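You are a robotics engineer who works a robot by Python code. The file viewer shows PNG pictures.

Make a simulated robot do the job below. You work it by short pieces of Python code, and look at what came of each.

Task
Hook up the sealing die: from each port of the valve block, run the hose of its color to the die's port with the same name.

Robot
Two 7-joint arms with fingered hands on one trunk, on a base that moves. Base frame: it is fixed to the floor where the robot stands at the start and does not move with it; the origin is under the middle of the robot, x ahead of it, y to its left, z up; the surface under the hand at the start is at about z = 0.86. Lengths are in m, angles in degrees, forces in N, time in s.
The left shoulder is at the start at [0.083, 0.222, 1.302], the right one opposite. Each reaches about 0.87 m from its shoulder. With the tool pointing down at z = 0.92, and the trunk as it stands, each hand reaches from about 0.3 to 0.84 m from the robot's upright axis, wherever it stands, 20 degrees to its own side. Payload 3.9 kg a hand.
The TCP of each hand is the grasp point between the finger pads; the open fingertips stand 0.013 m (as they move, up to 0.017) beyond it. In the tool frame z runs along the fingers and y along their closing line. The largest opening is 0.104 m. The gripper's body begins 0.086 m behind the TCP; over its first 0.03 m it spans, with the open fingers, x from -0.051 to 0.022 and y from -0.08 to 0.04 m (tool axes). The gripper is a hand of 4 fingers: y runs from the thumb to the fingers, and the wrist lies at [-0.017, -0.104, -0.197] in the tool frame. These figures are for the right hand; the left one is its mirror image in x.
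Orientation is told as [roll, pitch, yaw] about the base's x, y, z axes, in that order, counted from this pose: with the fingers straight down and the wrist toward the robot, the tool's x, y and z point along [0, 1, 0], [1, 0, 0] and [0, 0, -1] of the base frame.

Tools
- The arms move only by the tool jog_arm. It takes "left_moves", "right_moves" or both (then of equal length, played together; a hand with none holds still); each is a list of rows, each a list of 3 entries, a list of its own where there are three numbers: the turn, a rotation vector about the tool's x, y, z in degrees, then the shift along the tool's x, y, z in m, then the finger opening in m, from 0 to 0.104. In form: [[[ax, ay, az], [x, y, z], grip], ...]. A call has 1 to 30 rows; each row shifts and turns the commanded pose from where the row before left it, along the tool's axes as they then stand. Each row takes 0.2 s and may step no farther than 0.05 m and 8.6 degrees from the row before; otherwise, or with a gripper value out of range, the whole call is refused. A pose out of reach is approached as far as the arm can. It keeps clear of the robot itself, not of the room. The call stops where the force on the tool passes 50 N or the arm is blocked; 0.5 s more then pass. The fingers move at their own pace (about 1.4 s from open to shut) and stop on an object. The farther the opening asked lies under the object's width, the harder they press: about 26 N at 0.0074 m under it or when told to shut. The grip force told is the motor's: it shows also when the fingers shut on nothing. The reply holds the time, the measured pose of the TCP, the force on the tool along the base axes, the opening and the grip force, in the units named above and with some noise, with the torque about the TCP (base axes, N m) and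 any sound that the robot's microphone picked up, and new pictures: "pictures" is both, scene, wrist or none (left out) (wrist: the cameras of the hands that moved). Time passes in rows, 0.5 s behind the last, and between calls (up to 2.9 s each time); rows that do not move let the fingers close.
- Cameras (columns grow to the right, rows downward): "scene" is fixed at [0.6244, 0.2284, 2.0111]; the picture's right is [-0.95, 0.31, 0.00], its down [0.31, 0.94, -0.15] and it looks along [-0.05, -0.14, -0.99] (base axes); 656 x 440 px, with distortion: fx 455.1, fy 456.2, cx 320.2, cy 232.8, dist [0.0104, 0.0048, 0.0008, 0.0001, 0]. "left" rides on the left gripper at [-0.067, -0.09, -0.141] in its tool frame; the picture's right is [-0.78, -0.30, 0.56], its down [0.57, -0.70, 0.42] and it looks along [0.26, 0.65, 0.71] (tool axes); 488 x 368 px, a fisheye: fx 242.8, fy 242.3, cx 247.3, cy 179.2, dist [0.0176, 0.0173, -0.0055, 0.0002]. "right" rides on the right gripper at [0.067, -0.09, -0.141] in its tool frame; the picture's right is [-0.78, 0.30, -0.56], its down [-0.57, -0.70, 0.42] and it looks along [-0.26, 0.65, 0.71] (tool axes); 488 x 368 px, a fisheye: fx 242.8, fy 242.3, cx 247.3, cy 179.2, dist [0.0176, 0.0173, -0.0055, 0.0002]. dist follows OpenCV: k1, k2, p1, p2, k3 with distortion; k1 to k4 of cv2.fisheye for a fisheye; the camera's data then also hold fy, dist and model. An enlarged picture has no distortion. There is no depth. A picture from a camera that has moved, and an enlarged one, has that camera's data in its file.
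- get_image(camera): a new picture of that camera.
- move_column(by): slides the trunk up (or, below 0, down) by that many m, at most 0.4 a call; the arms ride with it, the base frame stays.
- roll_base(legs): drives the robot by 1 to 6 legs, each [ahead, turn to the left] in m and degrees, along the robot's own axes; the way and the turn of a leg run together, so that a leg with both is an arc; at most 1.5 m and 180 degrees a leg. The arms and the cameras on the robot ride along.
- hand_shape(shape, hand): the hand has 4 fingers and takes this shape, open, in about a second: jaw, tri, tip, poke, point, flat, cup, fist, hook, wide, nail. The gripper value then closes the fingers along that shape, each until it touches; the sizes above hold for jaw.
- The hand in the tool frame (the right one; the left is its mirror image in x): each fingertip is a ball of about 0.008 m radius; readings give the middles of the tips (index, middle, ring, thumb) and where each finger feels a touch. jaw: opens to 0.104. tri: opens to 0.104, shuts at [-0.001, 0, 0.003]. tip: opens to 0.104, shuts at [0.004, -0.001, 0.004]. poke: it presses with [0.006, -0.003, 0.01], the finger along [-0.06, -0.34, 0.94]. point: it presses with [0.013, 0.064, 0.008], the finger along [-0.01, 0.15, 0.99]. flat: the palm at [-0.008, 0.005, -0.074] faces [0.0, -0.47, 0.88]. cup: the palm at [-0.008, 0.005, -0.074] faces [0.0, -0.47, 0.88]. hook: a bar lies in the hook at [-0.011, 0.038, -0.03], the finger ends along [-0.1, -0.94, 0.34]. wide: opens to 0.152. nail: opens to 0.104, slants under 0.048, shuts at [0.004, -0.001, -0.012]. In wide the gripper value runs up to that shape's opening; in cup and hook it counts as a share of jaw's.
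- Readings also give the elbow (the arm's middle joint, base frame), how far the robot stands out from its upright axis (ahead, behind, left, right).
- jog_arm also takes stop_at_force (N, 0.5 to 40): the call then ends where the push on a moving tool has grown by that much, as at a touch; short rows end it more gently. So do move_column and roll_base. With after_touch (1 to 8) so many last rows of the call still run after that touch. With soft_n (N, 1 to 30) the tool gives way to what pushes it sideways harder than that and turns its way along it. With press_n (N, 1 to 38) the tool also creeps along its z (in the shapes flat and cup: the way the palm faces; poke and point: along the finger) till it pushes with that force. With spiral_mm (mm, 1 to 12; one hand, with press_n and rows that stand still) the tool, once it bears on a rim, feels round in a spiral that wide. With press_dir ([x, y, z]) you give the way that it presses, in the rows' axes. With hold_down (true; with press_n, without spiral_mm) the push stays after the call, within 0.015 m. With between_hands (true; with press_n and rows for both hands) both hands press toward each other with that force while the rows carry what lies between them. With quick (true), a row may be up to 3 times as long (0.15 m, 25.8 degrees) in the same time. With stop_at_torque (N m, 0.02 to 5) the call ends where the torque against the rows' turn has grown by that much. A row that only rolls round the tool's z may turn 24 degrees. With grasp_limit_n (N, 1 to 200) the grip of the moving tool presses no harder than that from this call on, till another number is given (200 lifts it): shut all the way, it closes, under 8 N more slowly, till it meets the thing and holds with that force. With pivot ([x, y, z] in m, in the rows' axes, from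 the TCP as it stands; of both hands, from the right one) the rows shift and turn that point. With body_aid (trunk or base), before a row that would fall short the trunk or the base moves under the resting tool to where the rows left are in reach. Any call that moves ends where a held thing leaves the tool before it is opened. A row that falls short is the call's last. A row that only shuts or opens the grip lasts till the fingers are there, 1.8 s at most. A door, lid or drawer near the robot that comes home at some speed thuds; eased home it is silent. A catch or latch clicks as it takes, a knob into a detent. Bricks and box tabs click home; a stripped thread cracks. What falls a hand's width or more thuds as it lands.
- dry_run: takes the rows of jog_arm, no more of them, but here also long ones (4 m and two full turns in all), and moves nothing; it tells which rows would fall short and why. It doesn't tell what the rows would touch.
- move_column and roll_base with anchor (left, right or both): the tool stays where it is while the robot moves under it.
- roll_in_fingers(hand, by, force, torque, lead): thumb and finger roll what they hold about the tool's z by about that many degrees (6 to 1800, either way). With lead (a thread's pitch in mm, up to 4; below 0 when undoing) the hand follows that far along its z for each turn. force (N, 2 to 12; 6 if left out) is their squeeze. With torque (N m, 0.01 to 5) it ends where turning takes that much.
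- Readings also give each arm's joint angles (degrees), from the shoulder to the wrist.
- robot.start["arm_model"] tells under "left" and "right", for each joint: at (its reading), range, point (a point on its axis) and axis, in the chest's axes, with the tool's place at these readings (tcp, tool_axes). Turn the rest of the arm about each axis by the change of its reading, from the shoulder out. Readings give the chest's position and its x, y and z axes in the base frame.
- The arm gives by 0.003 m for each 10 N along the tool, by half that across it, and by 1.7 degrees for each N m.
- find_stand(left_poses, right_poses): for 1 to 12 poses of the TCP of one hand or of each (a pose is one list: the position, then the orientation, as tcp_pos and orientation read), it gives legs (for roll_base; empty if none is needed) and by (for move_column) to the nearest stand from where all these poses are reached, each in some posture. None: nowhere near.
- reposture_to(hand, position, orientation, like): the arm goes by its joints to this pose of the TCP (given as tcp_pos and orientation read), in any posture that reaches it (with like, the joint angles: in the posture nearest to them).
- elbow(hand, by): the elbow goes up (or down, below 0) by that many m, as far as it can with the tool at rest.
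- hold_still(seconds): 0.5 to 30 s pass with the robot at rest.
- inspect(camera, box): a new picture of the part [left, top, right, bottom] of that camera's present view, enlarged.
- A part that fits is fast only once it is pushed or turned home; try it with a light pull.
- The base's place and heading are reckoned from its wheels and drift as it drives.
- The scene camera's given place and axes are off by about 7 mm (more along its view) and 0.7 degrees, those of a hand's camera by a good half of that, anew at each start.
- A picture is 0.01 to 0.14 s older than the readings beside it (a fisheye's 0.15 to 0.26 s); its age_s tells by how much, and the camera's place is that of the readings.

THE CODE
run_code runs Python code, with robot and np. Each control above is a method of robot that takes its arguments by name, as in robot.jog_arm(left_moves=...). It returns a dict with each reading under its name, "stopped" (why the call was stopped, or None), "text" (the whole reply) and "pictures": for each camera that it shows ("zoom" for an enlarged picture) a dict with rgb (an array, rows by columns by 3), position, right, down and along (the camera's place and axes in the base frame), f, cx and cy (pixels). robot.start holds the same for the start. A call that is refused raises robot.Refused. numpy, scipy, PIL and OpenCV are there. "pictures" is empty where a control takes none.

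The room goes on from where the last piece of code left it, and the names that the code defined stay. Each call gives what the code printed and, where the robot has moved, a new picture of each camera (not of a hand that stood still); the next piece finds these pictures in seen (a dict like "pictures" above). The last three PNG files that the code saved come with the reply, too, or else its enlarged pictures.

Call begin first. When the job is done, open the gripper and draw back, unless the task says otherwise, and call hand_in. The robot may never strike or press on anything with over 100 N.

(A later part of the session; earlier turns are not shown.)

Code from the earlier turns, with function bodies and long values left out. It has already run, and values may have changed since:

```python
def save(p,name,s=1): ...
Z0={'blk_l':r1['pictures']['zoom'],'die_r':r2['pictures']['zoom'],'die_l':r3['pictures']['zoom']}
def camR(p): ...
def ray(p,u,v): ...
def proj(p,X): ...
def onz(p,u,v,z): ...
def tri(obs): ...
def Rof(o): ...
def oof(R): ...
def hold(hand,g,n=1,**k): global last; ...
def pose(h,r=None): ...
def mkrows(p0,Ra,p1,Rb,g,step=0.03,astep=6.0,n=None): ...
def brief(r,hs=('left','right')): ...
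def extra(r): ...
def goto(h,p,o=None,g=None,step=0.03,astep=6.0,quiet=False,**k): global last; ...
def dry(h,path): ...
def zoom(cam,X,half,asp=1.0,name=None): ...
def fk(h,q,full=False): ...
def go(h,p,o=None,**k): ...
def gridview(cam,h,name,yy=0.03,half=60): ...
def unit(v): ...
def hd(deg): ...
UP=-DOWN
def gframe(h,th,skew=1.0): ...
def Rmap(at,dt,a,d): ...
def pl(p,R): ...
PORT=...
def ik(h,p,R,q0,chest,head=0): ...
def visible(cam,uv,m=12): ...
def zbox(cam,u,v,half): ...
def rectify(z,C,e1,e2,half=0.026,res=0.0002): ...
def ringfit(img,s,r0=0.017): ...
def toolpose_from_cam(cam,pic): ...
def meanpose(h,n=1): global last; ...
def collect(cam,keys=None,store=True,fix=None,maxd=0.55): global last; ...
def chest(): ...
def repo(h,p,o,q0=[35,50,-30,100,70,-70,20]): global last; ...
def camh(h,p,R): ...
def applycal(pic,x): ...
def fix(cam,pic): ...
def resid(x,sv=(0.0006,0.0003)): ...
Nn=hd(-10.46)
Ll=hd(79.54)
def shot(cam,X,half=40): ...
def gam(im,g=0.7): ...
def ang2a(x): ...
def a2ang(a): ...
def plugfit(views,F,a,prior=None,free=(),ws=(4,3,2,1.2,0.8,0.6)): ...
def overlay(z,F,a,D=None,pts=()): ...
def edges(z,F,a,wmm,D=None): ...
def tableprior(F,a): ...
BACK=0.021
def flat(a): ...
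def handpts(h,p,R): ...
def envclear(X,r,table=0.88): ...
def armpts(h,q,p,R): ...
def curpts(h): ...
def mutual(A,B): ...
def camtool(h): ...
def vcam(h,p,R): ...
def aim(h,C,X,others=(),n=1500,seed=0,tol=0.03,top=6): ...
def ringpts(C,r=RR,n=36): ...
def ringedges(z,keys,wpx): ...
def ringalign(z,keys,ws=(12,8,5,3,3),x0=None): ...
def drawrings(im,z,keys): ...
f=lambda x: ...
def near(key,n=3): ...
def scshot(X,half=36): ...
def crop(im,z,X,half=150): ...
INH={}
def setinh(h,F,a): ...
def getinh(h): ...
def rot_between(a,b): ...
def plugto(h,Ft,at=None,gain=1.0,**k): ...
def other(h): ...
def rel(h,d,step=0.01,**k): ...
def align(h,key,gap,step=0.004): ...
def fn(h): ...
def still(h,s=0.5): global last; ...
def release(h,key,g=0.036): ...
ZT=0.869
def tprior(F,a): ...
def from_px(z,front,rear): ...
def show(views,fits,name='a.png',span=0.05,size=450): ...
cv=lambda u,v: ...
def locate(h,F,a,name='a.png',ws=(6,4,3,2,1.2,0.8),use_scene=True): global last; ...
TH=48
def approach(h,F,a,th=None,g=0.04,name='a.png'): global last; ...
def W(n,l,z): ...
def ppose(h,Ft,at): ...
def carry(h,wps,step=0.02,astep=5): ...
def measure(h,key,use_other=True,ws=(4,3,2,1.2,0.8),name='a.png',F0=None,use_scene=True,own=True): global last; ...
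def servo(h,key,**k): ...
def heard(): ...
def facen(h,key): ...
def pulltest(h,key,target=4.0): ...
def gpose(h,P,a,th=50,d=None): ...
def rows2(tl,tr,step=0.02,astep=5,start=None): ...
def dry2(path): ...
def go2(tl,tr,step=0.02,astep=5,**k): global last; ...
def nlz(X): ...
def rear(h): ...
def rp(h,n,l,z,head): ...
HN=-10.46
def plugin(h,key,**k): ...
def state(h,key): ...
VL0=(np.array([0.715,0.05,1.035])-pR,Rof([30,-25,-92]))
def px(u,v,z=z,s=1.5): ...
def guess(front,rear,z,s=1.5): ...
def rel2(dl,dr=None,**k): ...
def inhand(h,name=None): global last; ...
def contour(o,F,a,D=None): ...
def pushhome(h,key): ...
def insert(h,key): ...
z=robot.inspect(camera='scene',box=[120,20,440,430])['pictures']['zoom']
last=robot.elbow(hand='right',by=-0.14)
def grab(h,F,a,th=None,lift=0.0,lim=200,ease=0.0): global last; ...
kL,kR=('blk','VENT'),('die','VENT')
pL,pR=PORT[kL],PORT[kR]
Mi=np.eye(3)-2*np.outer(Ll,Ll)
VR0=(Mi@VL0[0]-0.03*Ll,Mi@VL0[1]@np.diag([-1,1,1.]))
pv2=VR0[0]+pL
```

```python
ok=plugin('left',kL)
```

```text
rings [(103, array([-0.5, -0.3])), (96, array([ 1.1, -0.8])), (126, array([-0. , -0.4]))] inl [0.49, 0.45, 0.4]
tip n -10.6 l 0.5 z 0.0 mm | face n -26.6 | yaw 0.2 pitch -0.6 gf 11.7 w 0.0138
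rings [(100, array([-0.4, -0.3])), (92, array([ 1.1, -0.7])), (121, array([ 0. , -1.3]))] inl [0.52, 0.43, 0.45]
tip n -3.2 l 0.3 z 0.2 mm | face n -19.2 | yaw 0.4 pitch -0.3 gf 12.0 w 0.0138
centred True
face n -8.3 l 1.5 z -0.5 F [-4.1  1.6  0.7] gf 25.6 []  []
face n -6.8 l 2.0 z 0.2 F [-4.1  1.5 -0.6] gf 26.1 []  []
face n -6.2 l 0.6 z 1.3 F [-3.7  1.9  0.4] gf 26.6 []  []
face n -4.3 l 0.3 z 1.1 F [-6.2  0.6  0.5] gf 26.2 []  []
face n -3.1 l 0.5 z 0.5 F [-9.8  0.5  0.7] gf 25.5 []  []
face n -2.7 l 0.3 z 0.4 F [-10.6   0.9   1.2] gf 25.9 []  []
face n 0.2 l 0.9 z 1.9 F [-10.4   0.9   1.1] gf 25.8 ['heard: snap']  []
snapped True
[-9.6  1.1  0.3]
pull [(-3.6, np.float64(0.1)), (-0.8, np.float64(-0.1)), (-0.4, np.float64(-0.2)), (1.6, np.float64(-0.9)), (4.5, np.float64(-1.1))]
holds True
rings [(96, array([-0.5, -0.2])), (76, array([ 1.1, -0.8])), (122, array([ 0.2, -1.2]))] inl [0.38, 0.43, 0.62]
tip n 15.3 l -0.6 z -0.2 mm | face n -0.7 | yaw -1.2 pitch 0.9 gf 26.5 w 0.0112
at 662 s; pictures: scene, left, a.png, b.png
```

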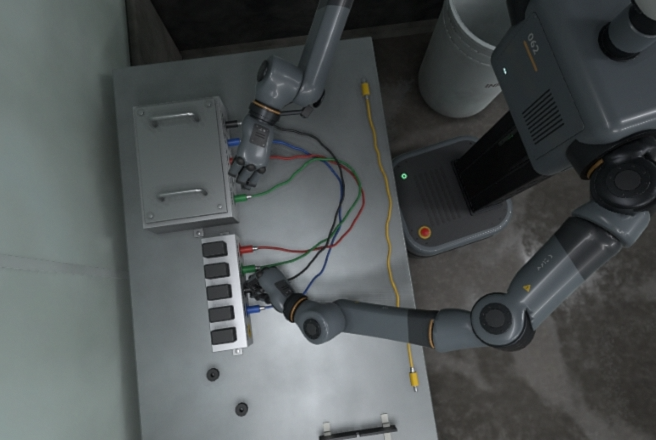

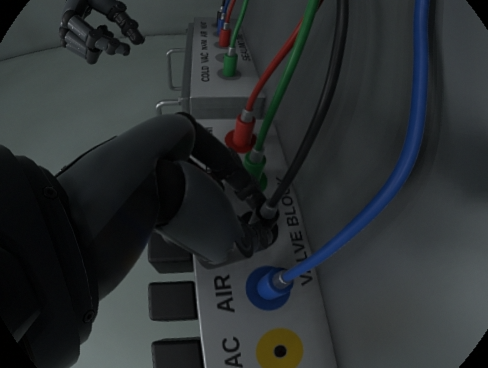

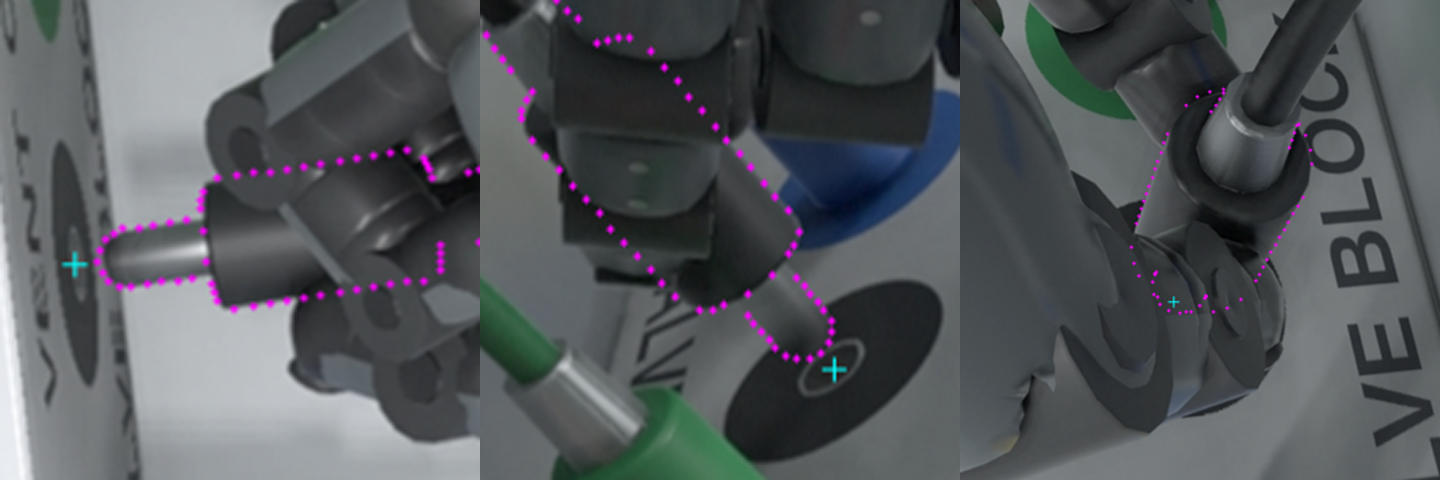

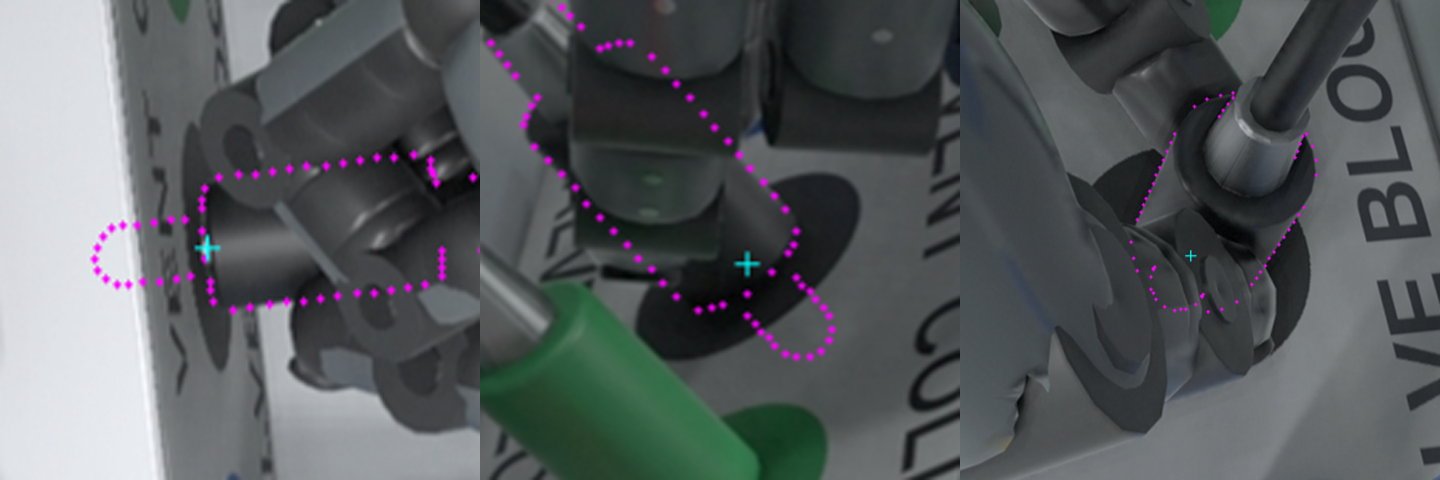

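```python
release('left',kL,g=0.028)
go('left',[0.62,0.36,1.08],[25,-10,-45])
if last['left_joint angles'][1]>75 or last['left_joint angles'][2]<-70:
    repo('left',[0.62,0.36,1.1],[25,-10,-40],q0=[22,70,-11,110,70,-52,-15])
go('right',[0.54,-0.3,1.02],[-25,-10,15],quiet=True)
last=robot.elbow(hand='right',by=-0.12);print(last['right_joint angles'],last['right_elbow'])
FL,aL=locate(None,*guess((725,590),(722,570),z),name=None) if False else (None,None)
z=robot.inspect(camera='scene',box=[120,20,440,430])['pictures']['zoom'];save(z,'c.png',1.5)
A=onz(fix('scene',Z0['sa']),532,259,ZT);B=onz(fix('scene',Z0['sa']),527,214,ZT)
FL,aL=locate(None,A,unit(A-B),name='a.png')
FR,aR=locate(None,*guess((629,102),(633,122),z),name='b.png')
FL[2]=0.8685;FR[2]=0.8685
for h,F,a in (('left',FL,aL),('right',FR,aR)):
    p,R=gpose(h,F-BACK*a,a,TH);print(dry(h,[(p+0.08*UP,R),(p,R)]))
```

```text
before release [-5.8  1.7  2.7]
open 0.0299 [-0.4  0.2  0.3] []
None []
left [0.6197 0.3611 1.0803] [25.1, -10.4, -45.0] F [-0.2, 0.5, -0.8] w 0.0307 gf 0.1 q [108.2, 99.0, -130.0, 115.7, 61.5, -9.6, 9.9]
["left joints allow a turn about the tool's z of: [0.0, 0.0]"]
ik [ 16.  81. -14. 116.  63. -45.  -6.] 0.0 28 elbow [0.1401 0.502  1.2217]
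left [0.6199 0.3609 1.1004] [25.2, -10.2, -40.0] F [0.0, -0.4, -0.3] w 0.0307 gf 0.1 q [14.9, 79.6, -14.1, 115.7, 61.7, -44.7, -6.5]
[2.2, 52.0, -18.8, 130.2, 9.1, -71.4, 24.2] [0.1088, -0.4476, 1.079]
plug [0.459  0.4969 0.869 ] [87.5 -0. ] [0.08]
plug [ 0.3283 -0.2621  0.8681] [-100.   -0.] [0.6]
every row is in reach
left fingertips at the last pose, as now bent (base frame): [[0.48, 0.474, 0.867], [0.451, 0.448, 0.912], [0.445, 0.454, 0.931], [0.435, 0.476, 0.869]]
every row is in reach
right fingertips at the last pose, as now bent (base frame): [[0.348, -0.243, 0.866], [0.33, -0.213, 0.91], [0.323, -0.218, 0.929], [0.314, -0.238, 0.868]]
at 681 s; pictures: scene, right, left, c.png, a.png, b.png
```

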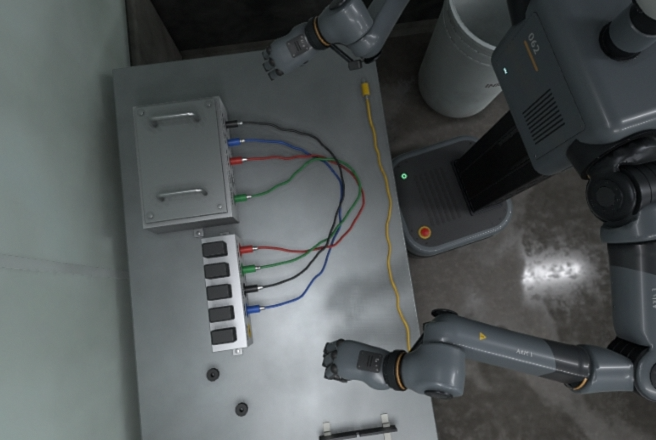

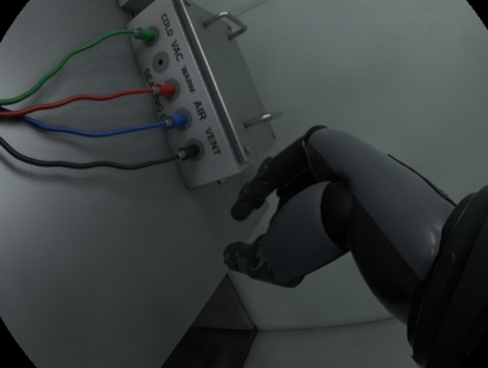

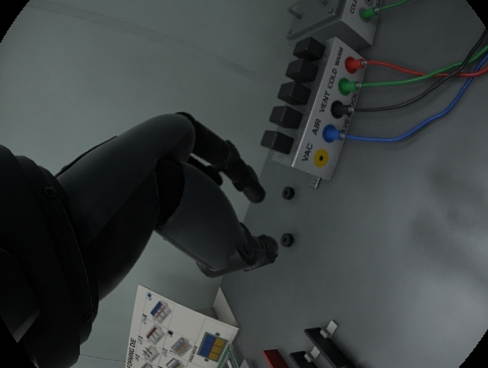

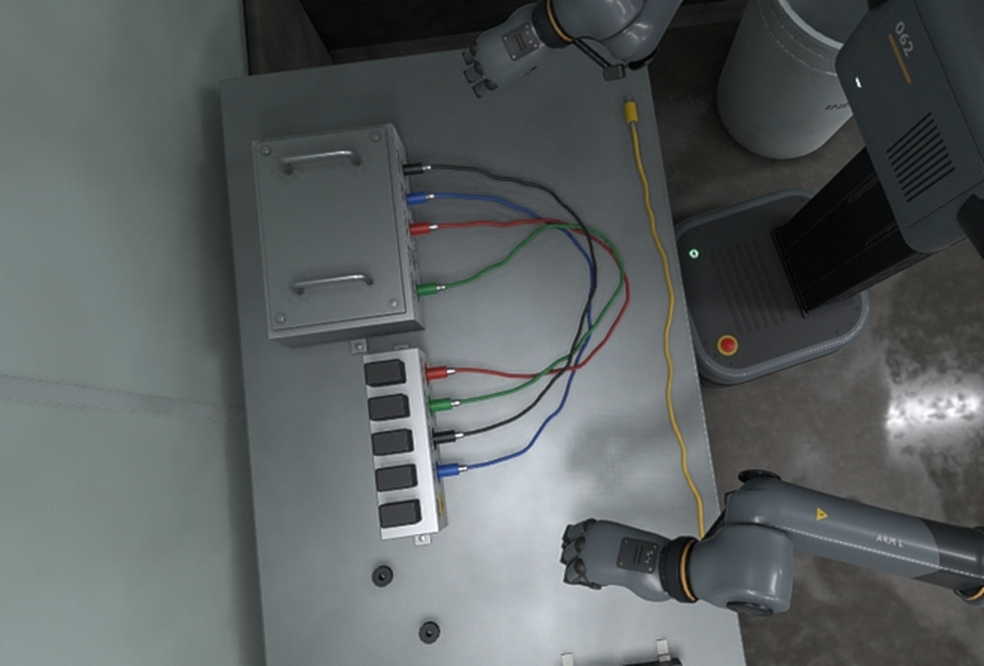

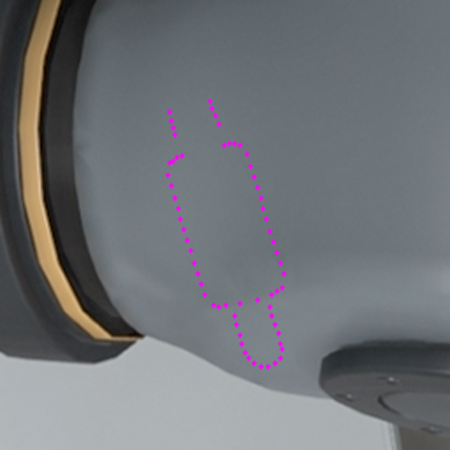

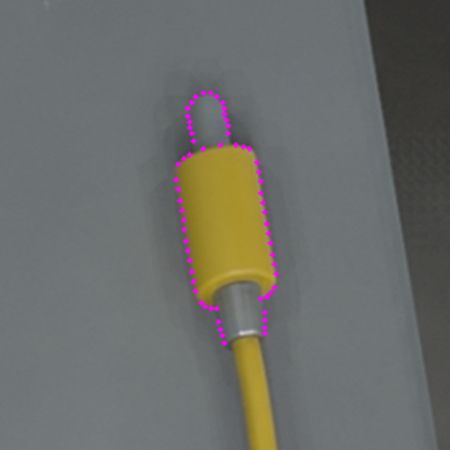

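```python
zs=fix('scene',Z0['sa']);FL,aL,_,inl=plugfit([zs],A,unit(A-B),prior=tprior);aL=flat(aL);print(FL,np.degrees(a2ang(aL)),inl)
go('left',[0.55,0.46,1.0],[25,-10,-10])
FL,aL=approach('left',FL,aL,g=0.034,name='a.png')
FR,aR=approach('right',FR,aR,g=0.034,name='b.png')
```

```text
[0.4641 0.4962 0.8684] [80.8758  0.    ] [0.55]
left [0.5474 0.4614 0.9996] [24.7, -9.9, -10.1] F [0.0, -0.5, -0.9] w 0.0307 gf 0.0 q [-10.7, 69.2, -4.8, 117.8, 23.9, -49.5, 24.7]
["left joints allow a turn about the tool's z of: [210.0, -210.0]"]
elbow [0.0154, 0.4679, 1.1202] q [-20.4, 60.3, -14.7, 121.9, -18.8, -65.6, 36.4]
refit [0.4647 0.499  0.8692] [0.6608 2.807  0.8425] [79.5  0.2] [0.72] elbow [0.0186, 0.4582, 1.1044]
elbow [0.0125, -0.3095, 0.9939] q [-14.1, 21.9, -49.3, 126.5, -61.1, -110.6, 33.0]
refit [ 0.3289 -0.2641  0.8682] [ 0.6138 -1.9064 -0.2551] [-100.2   -0. ] [0.66] elbow [-0.0165, -0.284, 0.9941]
at 692 s; pictures: scene, right, left, a.png, b.png
```

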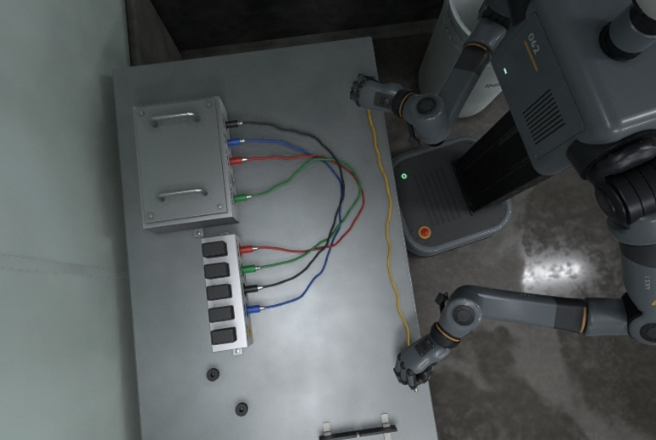

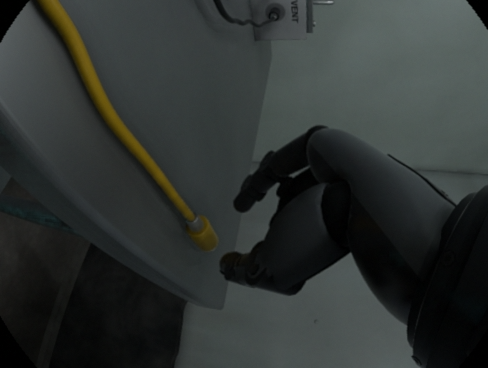

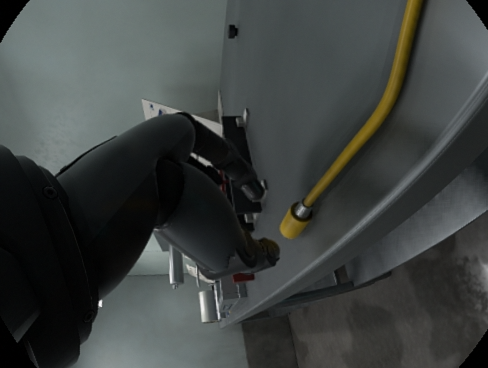

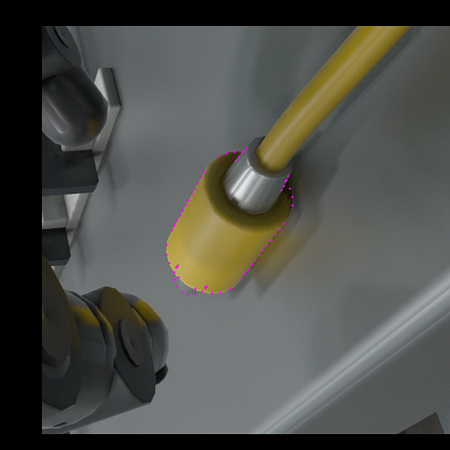

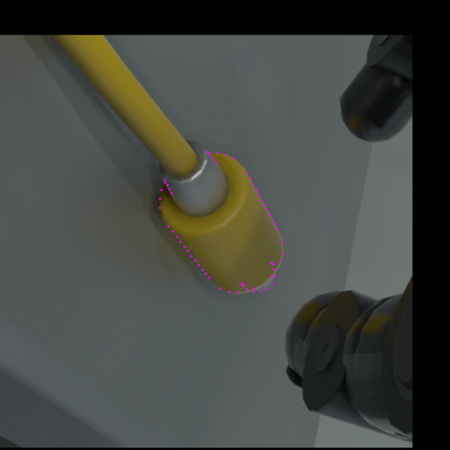

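```python
grab('right',FR-0.0012*aR,aR)
grab('left',FL-0.001*aL,aL,ease=0.0005)
rel2(0.012*UP,step=0.006)
rel2(0.02*UP+0.03*Nn,step=0.008)
vl=inhand('left');vr=inhand('right')
save(np.hstack([overlay(vl,*getinh('left')),overlay(vr,*getinh('right'))]),'a.png',1.3)
print(nlz(rear('left')),nlz(rear('right')),np.linalg.norm(rear('left')-rear('right')),[e for e in extra(last) if 'touch' in e])
```

```text
touch at [ 1.5 -1.1  1.1] tips above axis [0.5, 1.0] ['right_touch: [[0.0136, 0.0249, 0.0136], -, -, -]'] [-0.7, 0.1, 1.9]
closed 0.0161 25.4 ['right_touch: [[0.0074, 0.0085, 0.0032], -, -, [-0.0004, -0.008, 0.0021]]']
touch at [-0.7  0.   1.8] tips above axis [0.6, 1.5] ['left_touch: [[-0.0139, 0.0247, 0.0133], -, -, -]'] [0.1, -0.3, 3.0]
closed 0.011 11.7 ['left_touch: [[-0.0061, 0.0084, 0.0039], -, -, [-0.0005, -0.0086, 0.0031]]']
left [0.4607 0.4783 0.8868] w 0.011 gf 11.8 [-0.1  0.3 -1.1] q [-19.  56. -20. 112. -28. -58.  42.] elb [0.01 0.45 1.1 ]
right [ 0.3354 -0.2423  0.888 ] w 0.0157 gf 26.3 [-0.3  0.6 -0.9] q [-20.  17. -45. 116. -64. -99.  39.] elb [-0.02 -0.28  0.99]
left [0.4905 0.4739 0.9087] w 0.011 gf 11.8 [ 0.2 -0.1 -0.2] q [-14.  56. -21. 111. -23. -61.  38.] elb [0.04 0.45 1.09]
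right [ 0.3632 -0.2461  0.9077] w 0.015 gf 26.2 [-0.2 -0.4 -0.7] q [ -16.   15.  -42.  116.  -62. -100.   34.] elb [ 0.01 -0.27  0.99]
left inhand [84.5  5.1] [0.54] face ahead 21.2 below 1.0 gf 11.8
right inhand [-101.8    0.7] [0.6] face ahead 23.3 below 1.0 gf 26.0
[0.4003 0.5343 0.8988] [ 0.4059 -0.157   0.9009] 0.6913715731119299 ['left_touch: [[-0.0062, 0.0072, 0.0039], -, -, [-0.0017, -0.0094, 0.0028]]', 'right_touch: [[0.007, 0.0079, 0.0031], -, -, [0.0031, -0.0084, 0.0036]]']
at 708 s; pictures: scene, right, left, a.png
```

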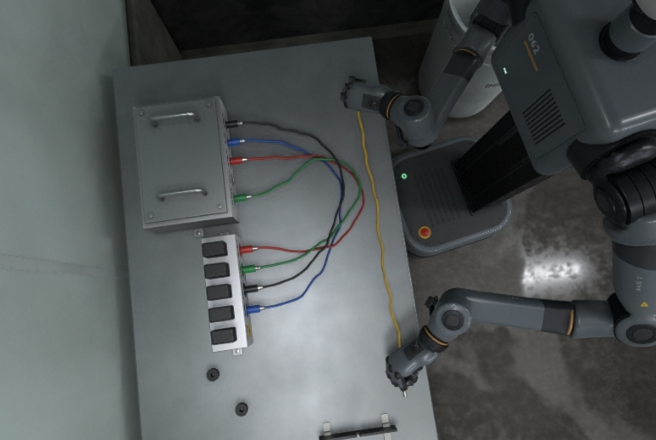

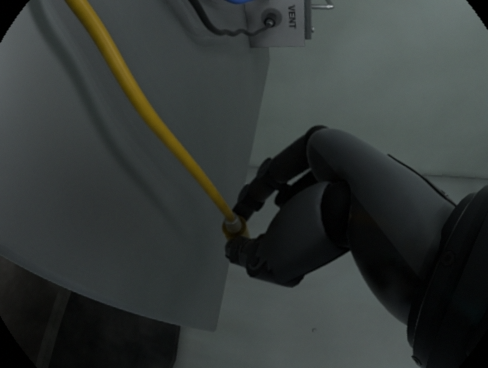

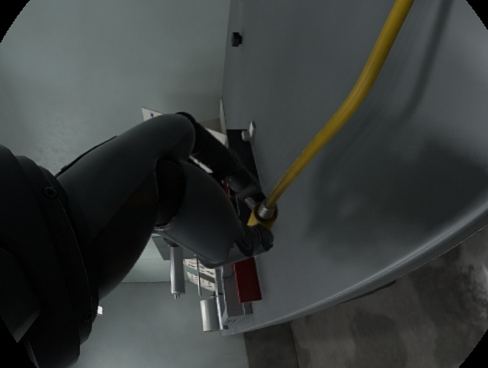

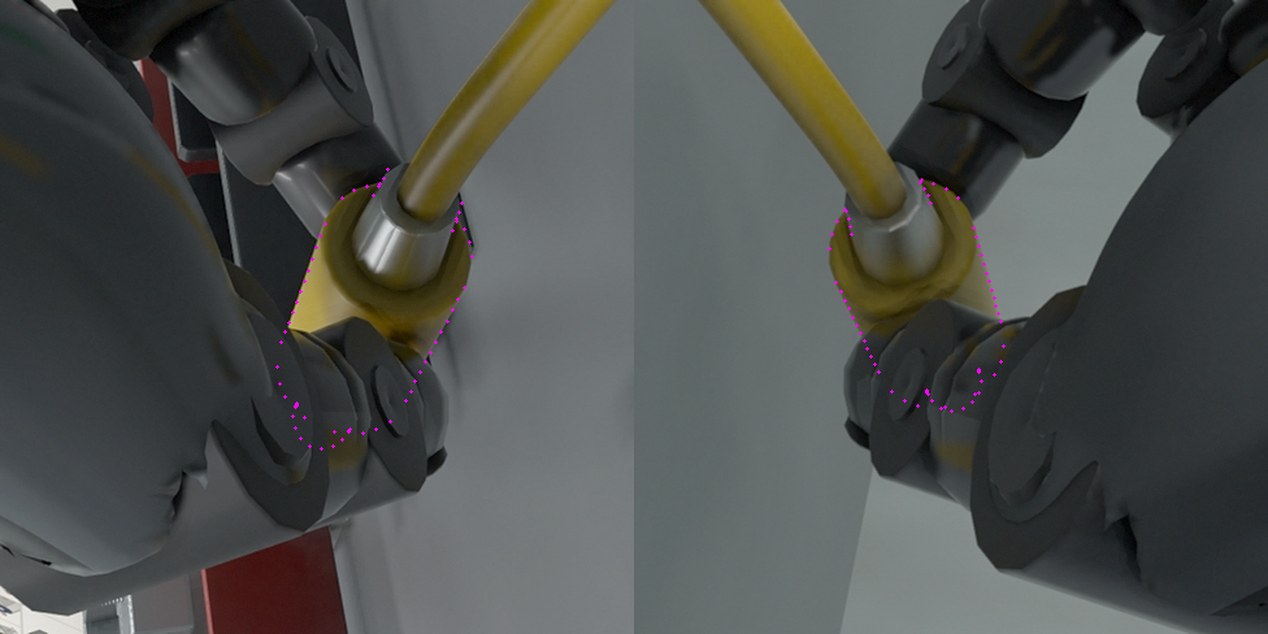

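```python
kL,kR=('blk','VAC'),('die','VAC');pL,pR=PORT[kL],PORT[kR]
for h in ('left',):
    at,dt,M=gframe(h,TH);INH[h]=(INH[h][0],unit(INH[h][1]+at))
path=[(rp('left',0.42,0.525,0.955,74),rp('right',0.43,-0.157,0.955,-93)),
      (rp('left',0.57,0.515,0.965,62),rp('right',0.57,-0.16,0.965,-80)),
      (rp('left',0.615,0.465,0.94,25),rp('right',0.615,-0.10,0.95,-45)),
      (rp('left',0.64,pL@Ll,0.915,HN),rp('right',0.645,pR@Ll,0.95,HN))]
t=dry2(path);assert t.startswith('every'),t
for tl,tr in path:
    go2(tl,tr,step=0.015,astep=4)
    if last['stopped']: break
vl=inhand('left');vr=inhand('right')
save(np.hstack([overlay(vl,*getinh('left')),overlay(vr,*getinh('right'))]),'b.png',1.3)
rel('right',0.03*UP,step=0.012,quiet=True)
plugto('left',pL-0.04*Nn,Nn,step=0.008,stop_at_force=4,quiet=True);print(last['stopped'],last['left_joint angles'])
F,a,V=measure('left',kL,ws=(5,4,3,2,1.2,0.8))
```

```text
left [0.5131 0.4598 0.9614] w 0.011 gf 11.6 [0.1 0.3 0.1] q [-13.  63. -16. 118. -10. -57.  31.] elb [0.04 0.48 1.13]
right [ 0.39   -0.2536  0.9619] w 0.015 gf 25.6 [ 0.8  0.  -0.4] q [-13.  18. -40. 125. -58. -97.  23.] elb [ 0.02 -0.29  0.99]
left [0.6634 0.4246 0.972 ] w 0.011 gf 11.9 [-0.4 -0.4 -0.7] q [ 17.  57. -31.  96.   1. -46.  18.] elb [0.17 0.45 1.11]
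right [ 0.5328 -0.2768  0.9717] w 0.015 gf 25.7 [-0.1  0.6  0.1] q [  3.  21. -29. 113. -38. -82.  14.] elb [ 0.12 -0.31  0.99]
left [0.709  0.3526 0.9471] w 0.0106 gf 11.2 [ 0.2 -0.5 -0.5] q [ 36.  69. -58.  88.  33.  -7.  -8.] elb [0.21 0.47 1.18]
right [ 0.5949 -0.2284  0.9554] w 0.0151 gf 25.9 [1.  0.2 0. ] q [  5.  34. -30. 114. -14. -53.  -2.] elb [ 0.12 -0.37  1.02]
left [0.7208 0.2636 0.9203] w 0.0097 gf 11.8 [ 0.2  1.2 -0.7] q [  70.   58. -114.   62.   32.   40.    1.] elb [0.31 0.41 1.24]
right [ 0.6597 -0.1051  0.9568] w 0.0151 gf 26.0 [-0.  -0.3 -0.2] q [ 26.  43. -45. 104.  21. -32. -23.] elb [ 0.22 -0.39  1.08]
left inhand [-18.1  -3.7] [0.65] face ahead 19.7 below 1.8 gf 11.7
right inhand [-13.3   1.5] [0.65] face ahead 23.0 below 2.6 gf 26.2
None [64.1, 57.8, -103.5, 65.9, 37.9, 28.6, -8.2]
rings [(81, array([-0.5, -0.2])), (86, array([-0.5, -0.3])), (83, array([ 0.7, -1.6]))] inl [0.45, 0.34, 0.52]
tip n -26.4 l 1.2 z 1.7 mm | face n -42.4 | yaw 2.5 pitch 1.5 gf 11.6 w 0.0097
at 722 s; pictures: scene, right, left, b.png, a.png
```

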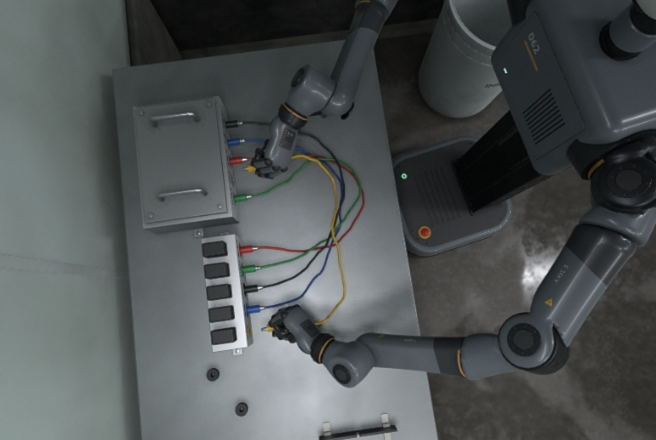

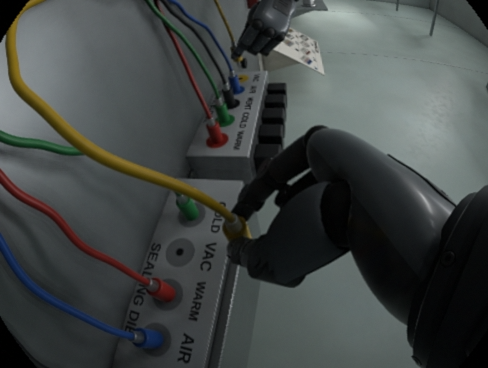

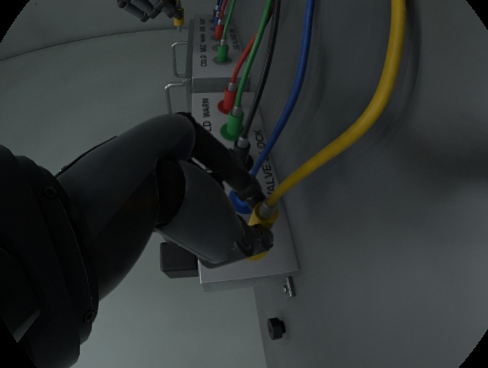

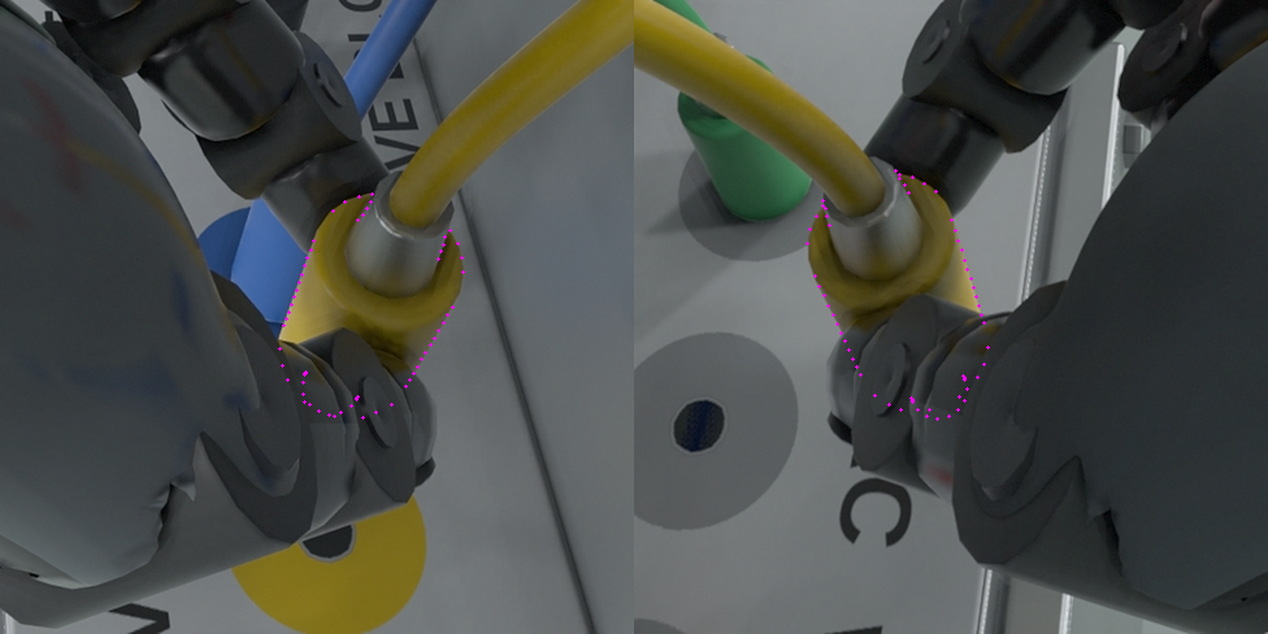

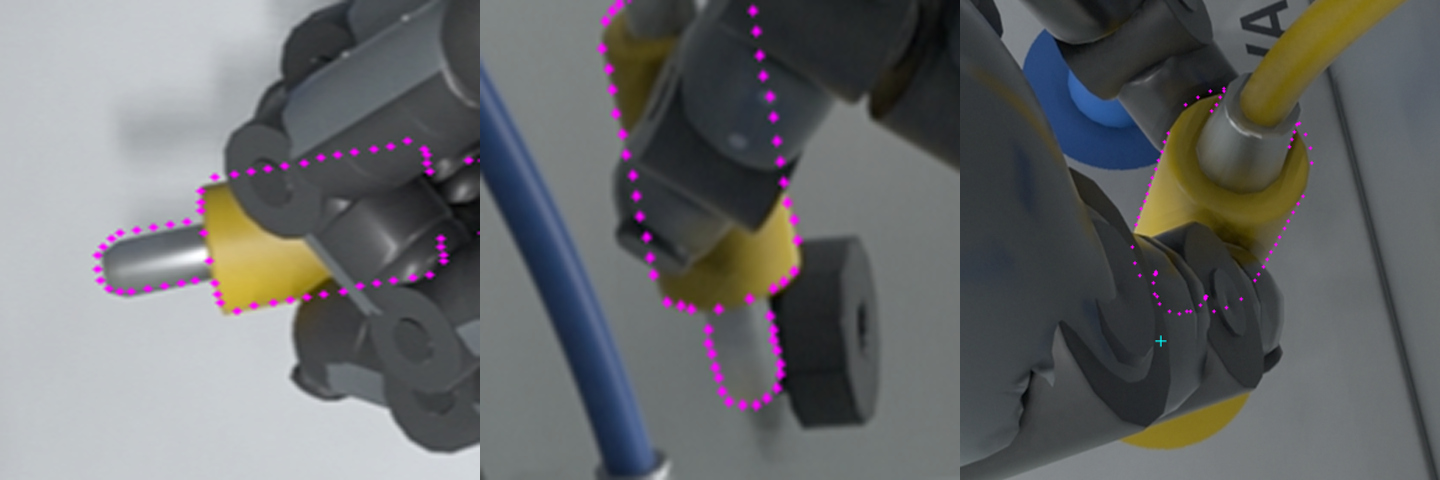

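```python
t=dry('left',[ppose('left',pL+0.015*Nn,Nn)]);print(t.split('\n')[0])
if t.startswith('every'): ok=plugin('left',kL)
print(last['right_grip_force'],last['right_width'])
```

```text
every row is in reach
rings [(81, array([-0.5, -0.2])), (83, array([-0.5, -0.5])), (84, array([ 0.2, -1.6]))] inl [0.43, 0.42, 0.46]
tip n -9.9 l 0.5 z 0.2 mm | face n -25.9 | yaw -0.4 pitch 0.2 gf 11.4 w 0.0097
rings [(79, array([-0.5, -0.2])), (87, array([-0.4, -0.1])), (86, array([-0.3, -0.2]))] inl [0.46, 0.48, 0.57]
tip n -3.5 l 0.2 z -0.5 mm | face n -19.5 | yaw -1.0 pitch -0.1 gf 11.4 w 0.0112
centred True
face n -8.8 l 0.7 z 0.4 F [-3.4  1.2 -0.4] gf 26.3 []  []
face n -6.7 l 0.8 z 1.3 F [-3.6  1.2 -1.3] gf 26.1 []  []
face n -5.9 l 0.4 z 2.3 F [-5.  -0.3  0.3] gf 25.9 []  []
face n -4.9 l 0.1 z 2.3 F [-8.2 -0.2 -0.4] gf 26.0 []  []
face n -3.6 l 1.2 z 1.7 F [-10.   -0.9  -1.1] gf 26.7 []  []
face n -2.5 l 0.4 z 0.8 F [-11.8  -1.6  -0.8] gf 26.1 []  []
face n 2.4 l 0.3 z -0.2 F [-11.8  -1.1  -0.8] gf 26.0 ['heard: snap']  []
snapped True
[-9.6 -0.3 -1. ]
pull [(-2.1, np.float64(2.0)), (0.5, np.float64(1.5)), (3.3, np.float64(1.1)), (4.1, np.float64(0.6))]
holds True
rings [(76, array([-0.4, -0.2])), (82, array([-0.3, -0.2])), (86, array([-1. , -0.4]))] inl [0.52, 0.37, 0.65]
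tip n 16.4 l -0.8 z -0.5 mm | face n 0.4 | yaw -2.0 pitch -1.9 gf 26.1 w 0.0096
26.2 0.0148
at 739 s; pictures: scene, left, a.png, b.png
```

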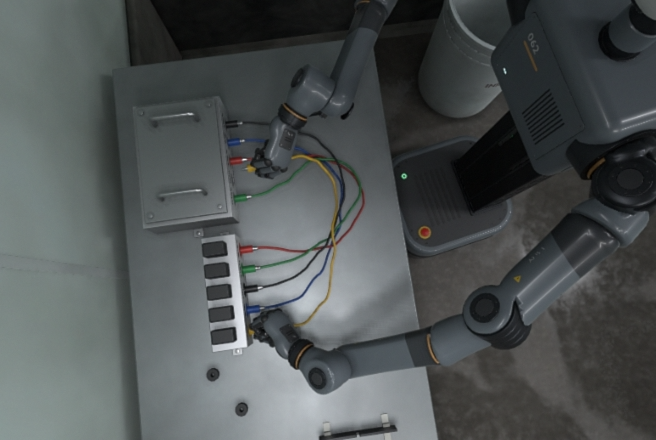

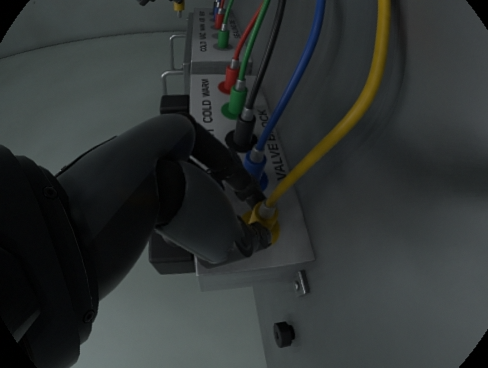

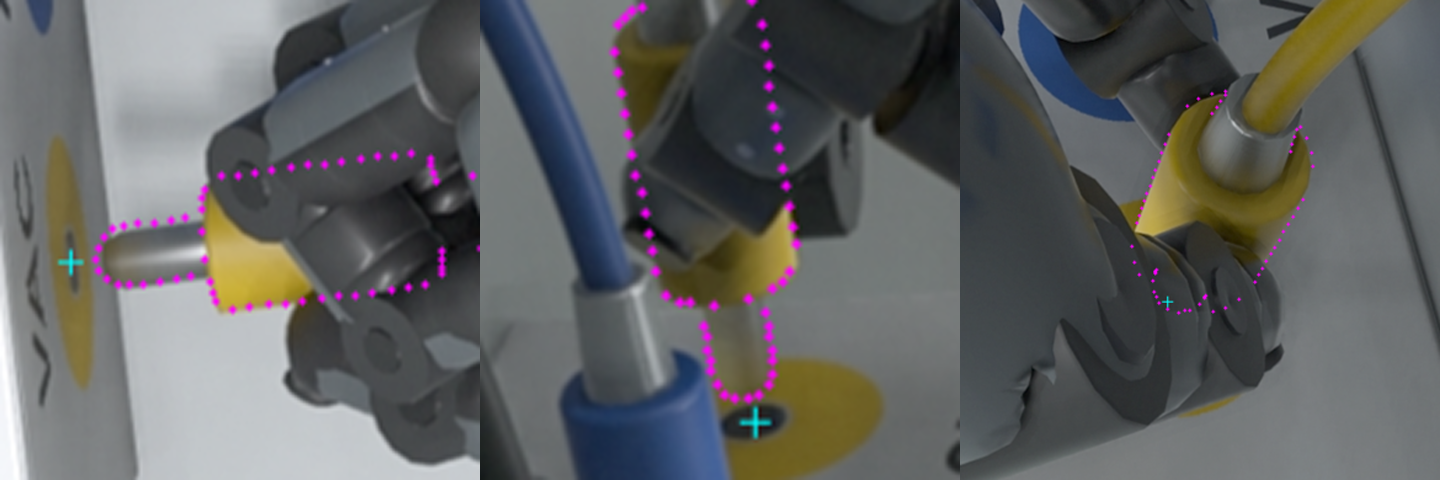

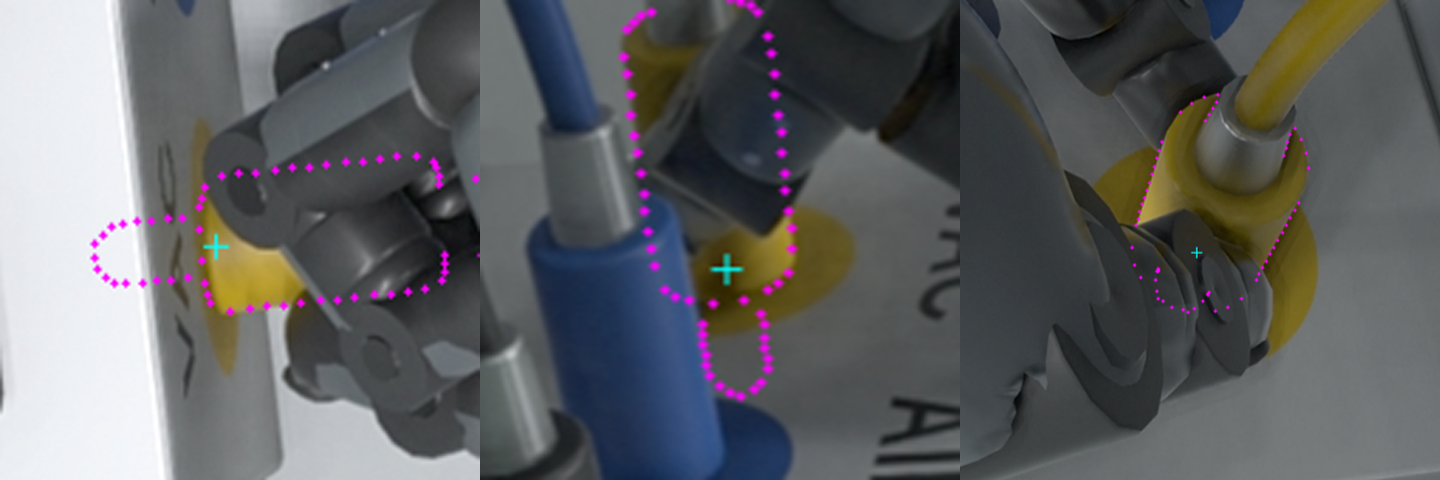

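```python
plugto('right',pR-0.045*Nn+0.004*UP,Nn,step=0.008,stop_at_force=4,quiet=True);print(last['stopped'],[e for e in extra(last) if 'right_touch' in e])
release('left',kL,g=0.028)
pv2=VL0[0]+pR+0.03*Ll
go('left',pose('left')[0]+0.04*UP,None,quiet=True)
go('left',pv2,VL0[1],g=0.018)
v=inhand('right')
F,a,V=measure('right',kR,ws=(5,4,3,2,1.2,0.8))
```

```text
None ['right_touch: [[0.007, 0.0075, 0.0023], -, -, [0.0013, -0.0085, 0.0025]]']
before release [-5.8 -0.7  0.7]
open 0.0309 [-0.3 -0.1  0.1] ['right_touch: [[0.0073, 0.0083, 0.0023], -, -, [0.0016, -0.0078, 0.0024]]']
None ['right_touch: [[0.0064, 0.0081, 0.0034], -, -, [0.0028, -0.0073, 0.0022]]']
left [0.7287 0.1291 1.0347] [29.7, -25.5, -91.8] F [0.1, -0.1, 0.2] w 0.0155 gf 0.1 q [83.2, 53.1, -115.6, 65.1, 31.9, 44.3, 31.2]
['right_touch: [[0.0073, 0.0083, 0.0029], -, -, [0.0022, -0.0077, 0.0023]]', "left joints allow a turn about the tool's z of: [250.0, -40.0]"]
right inhand [-5.7 -1.3] [0.63] face ahead 24.4 below 2.2 gf 25.9
rings [(100, array([-0.2, -0.2])), (92, array([-0.5, -0.8])), (103, array([0.5, 0.7]))] inl [0.49, 0.52, 0.63]
tip n -32.0 l 2.6 z 5.4 mm | face n -47.8 | yaw 7.1 pitch -2.7 gf 25.6 w 0.0146
at 756 s; pictures: scene, right, left, a.png
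```

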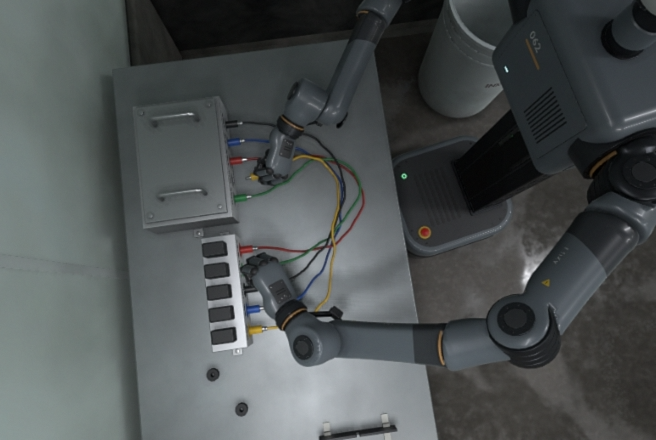

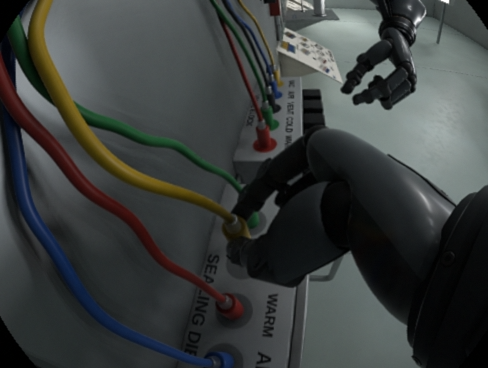

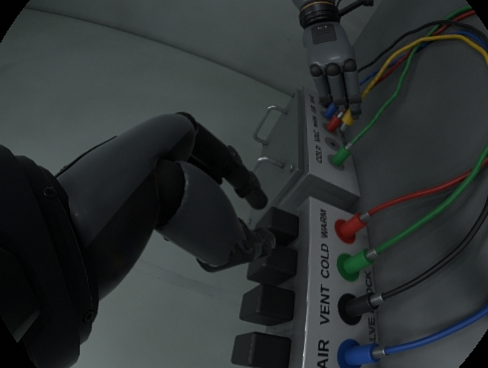

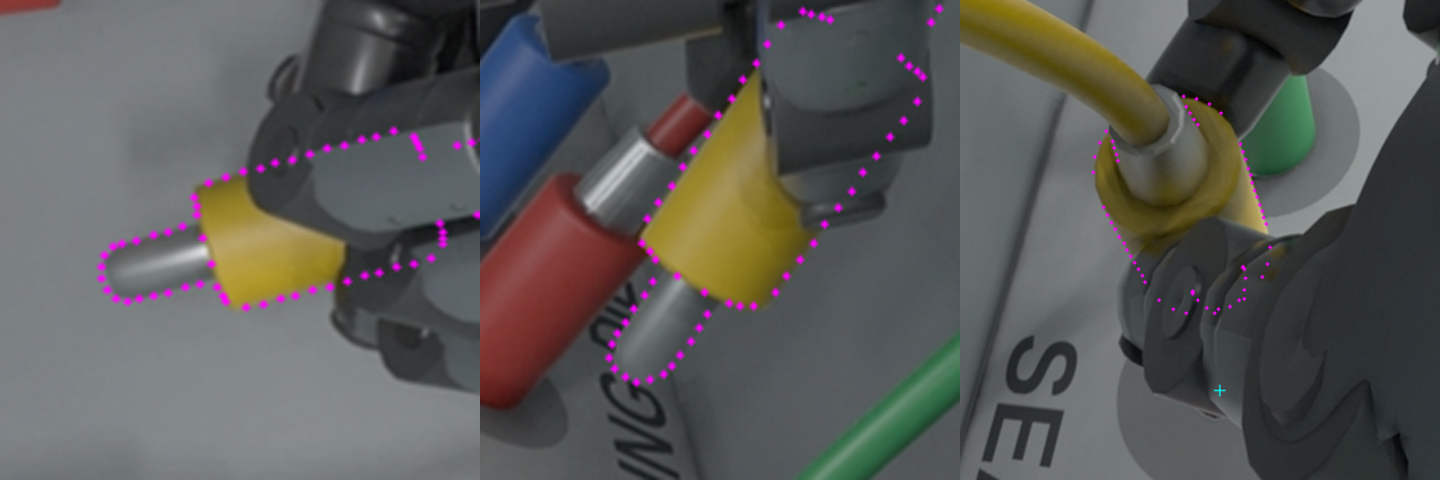

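```python
ok=plugin('right',kR)
```

```text
rings [(100, array([-0.2, -0.1])), (94, array([-0.6, -1.1])), (104, array([ 0.9, -2.6]))] inl [0.35, 0.52, 0.6]
tip n -9.4 l 1.0 z -2.9 mm | face n -25.4 | yaw 0.3 pitch -0.4 gf 26.1 w 0.0146
rings [(102, array([-0.2, -0.1])), (90, array([-0.6, -0.9])), (104, array([-0.2, -0.7]))] inl [0.34, 0.51, 0.62]
tip n -4.0 l -0.5 z -0.0 mm | face n -20.0 | yaw 0.5 pitch -0.3 gf 25.9 w 0.0146
centred True
face n -9.7 l 1.0 z 1.4 F [-4.1 -0.6 -0.6] gf 26.1 []  []
face n -7.1 l 1.1 z 0.6 F [-3.9  0.8  0.3] gf 25.8 []  []
face n -6.9 l 0.7 z 0.8 F [-4.   0.7 -0.3] gf 25.9 []  []
face n -4.7 l -1.6 z 2.6 F [-5.5 -1.   0.9] gf 26.0 []  []
face n -4.7 l -0.5 z 1.6 F [-8.5 -1.3  0.7] gf 26.2 []  []
face n -3.6 l 0.1 z 1.7 F [-11.6  -0.7  -0.3] gf 25.8 []  []
face n -2.3 l 0.4 z 1.6 F [-12.   -1.3   0.3] gf 25.8 []  []
face n -1.0 l 1.0 z 2.3 F [-15.   -2.5  -1.2] gf 26.3 []  []
face n 2.4 l -0.3 z 1.6 F [-13.2  -2.   -0.6] gf 25.6 ['heard: snap']  []
snapped True
[-13.4  -2.3  -0.6]
pull [(-8.1, np.float64(1.8)), (-5.6, np.float64(1.5)), (-3.2, np.float64(-0.0)), (-2.8, np.float64(0.1)), (0.4, np.float64(-0.2)), (3.0, np.float64(-0.3)), (3.3, np.float64(-0.3)), (4.9, np.float64(-0.4))]
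holds True
rings [(91, array([-0.2, -0.1])), (71, array([-2.4, -1.4])), (98, array([-0.2, -1.8]))] inl [0.28, 0.48, 0.58]
tip n 16.2 l 0.0 z -0.2 mm | face n 0.2 | yaw 0.3 pitch -1.0 gf 25.9 w 0.0144
at 777 s; pictures: scene, right, a.png, b.png
```

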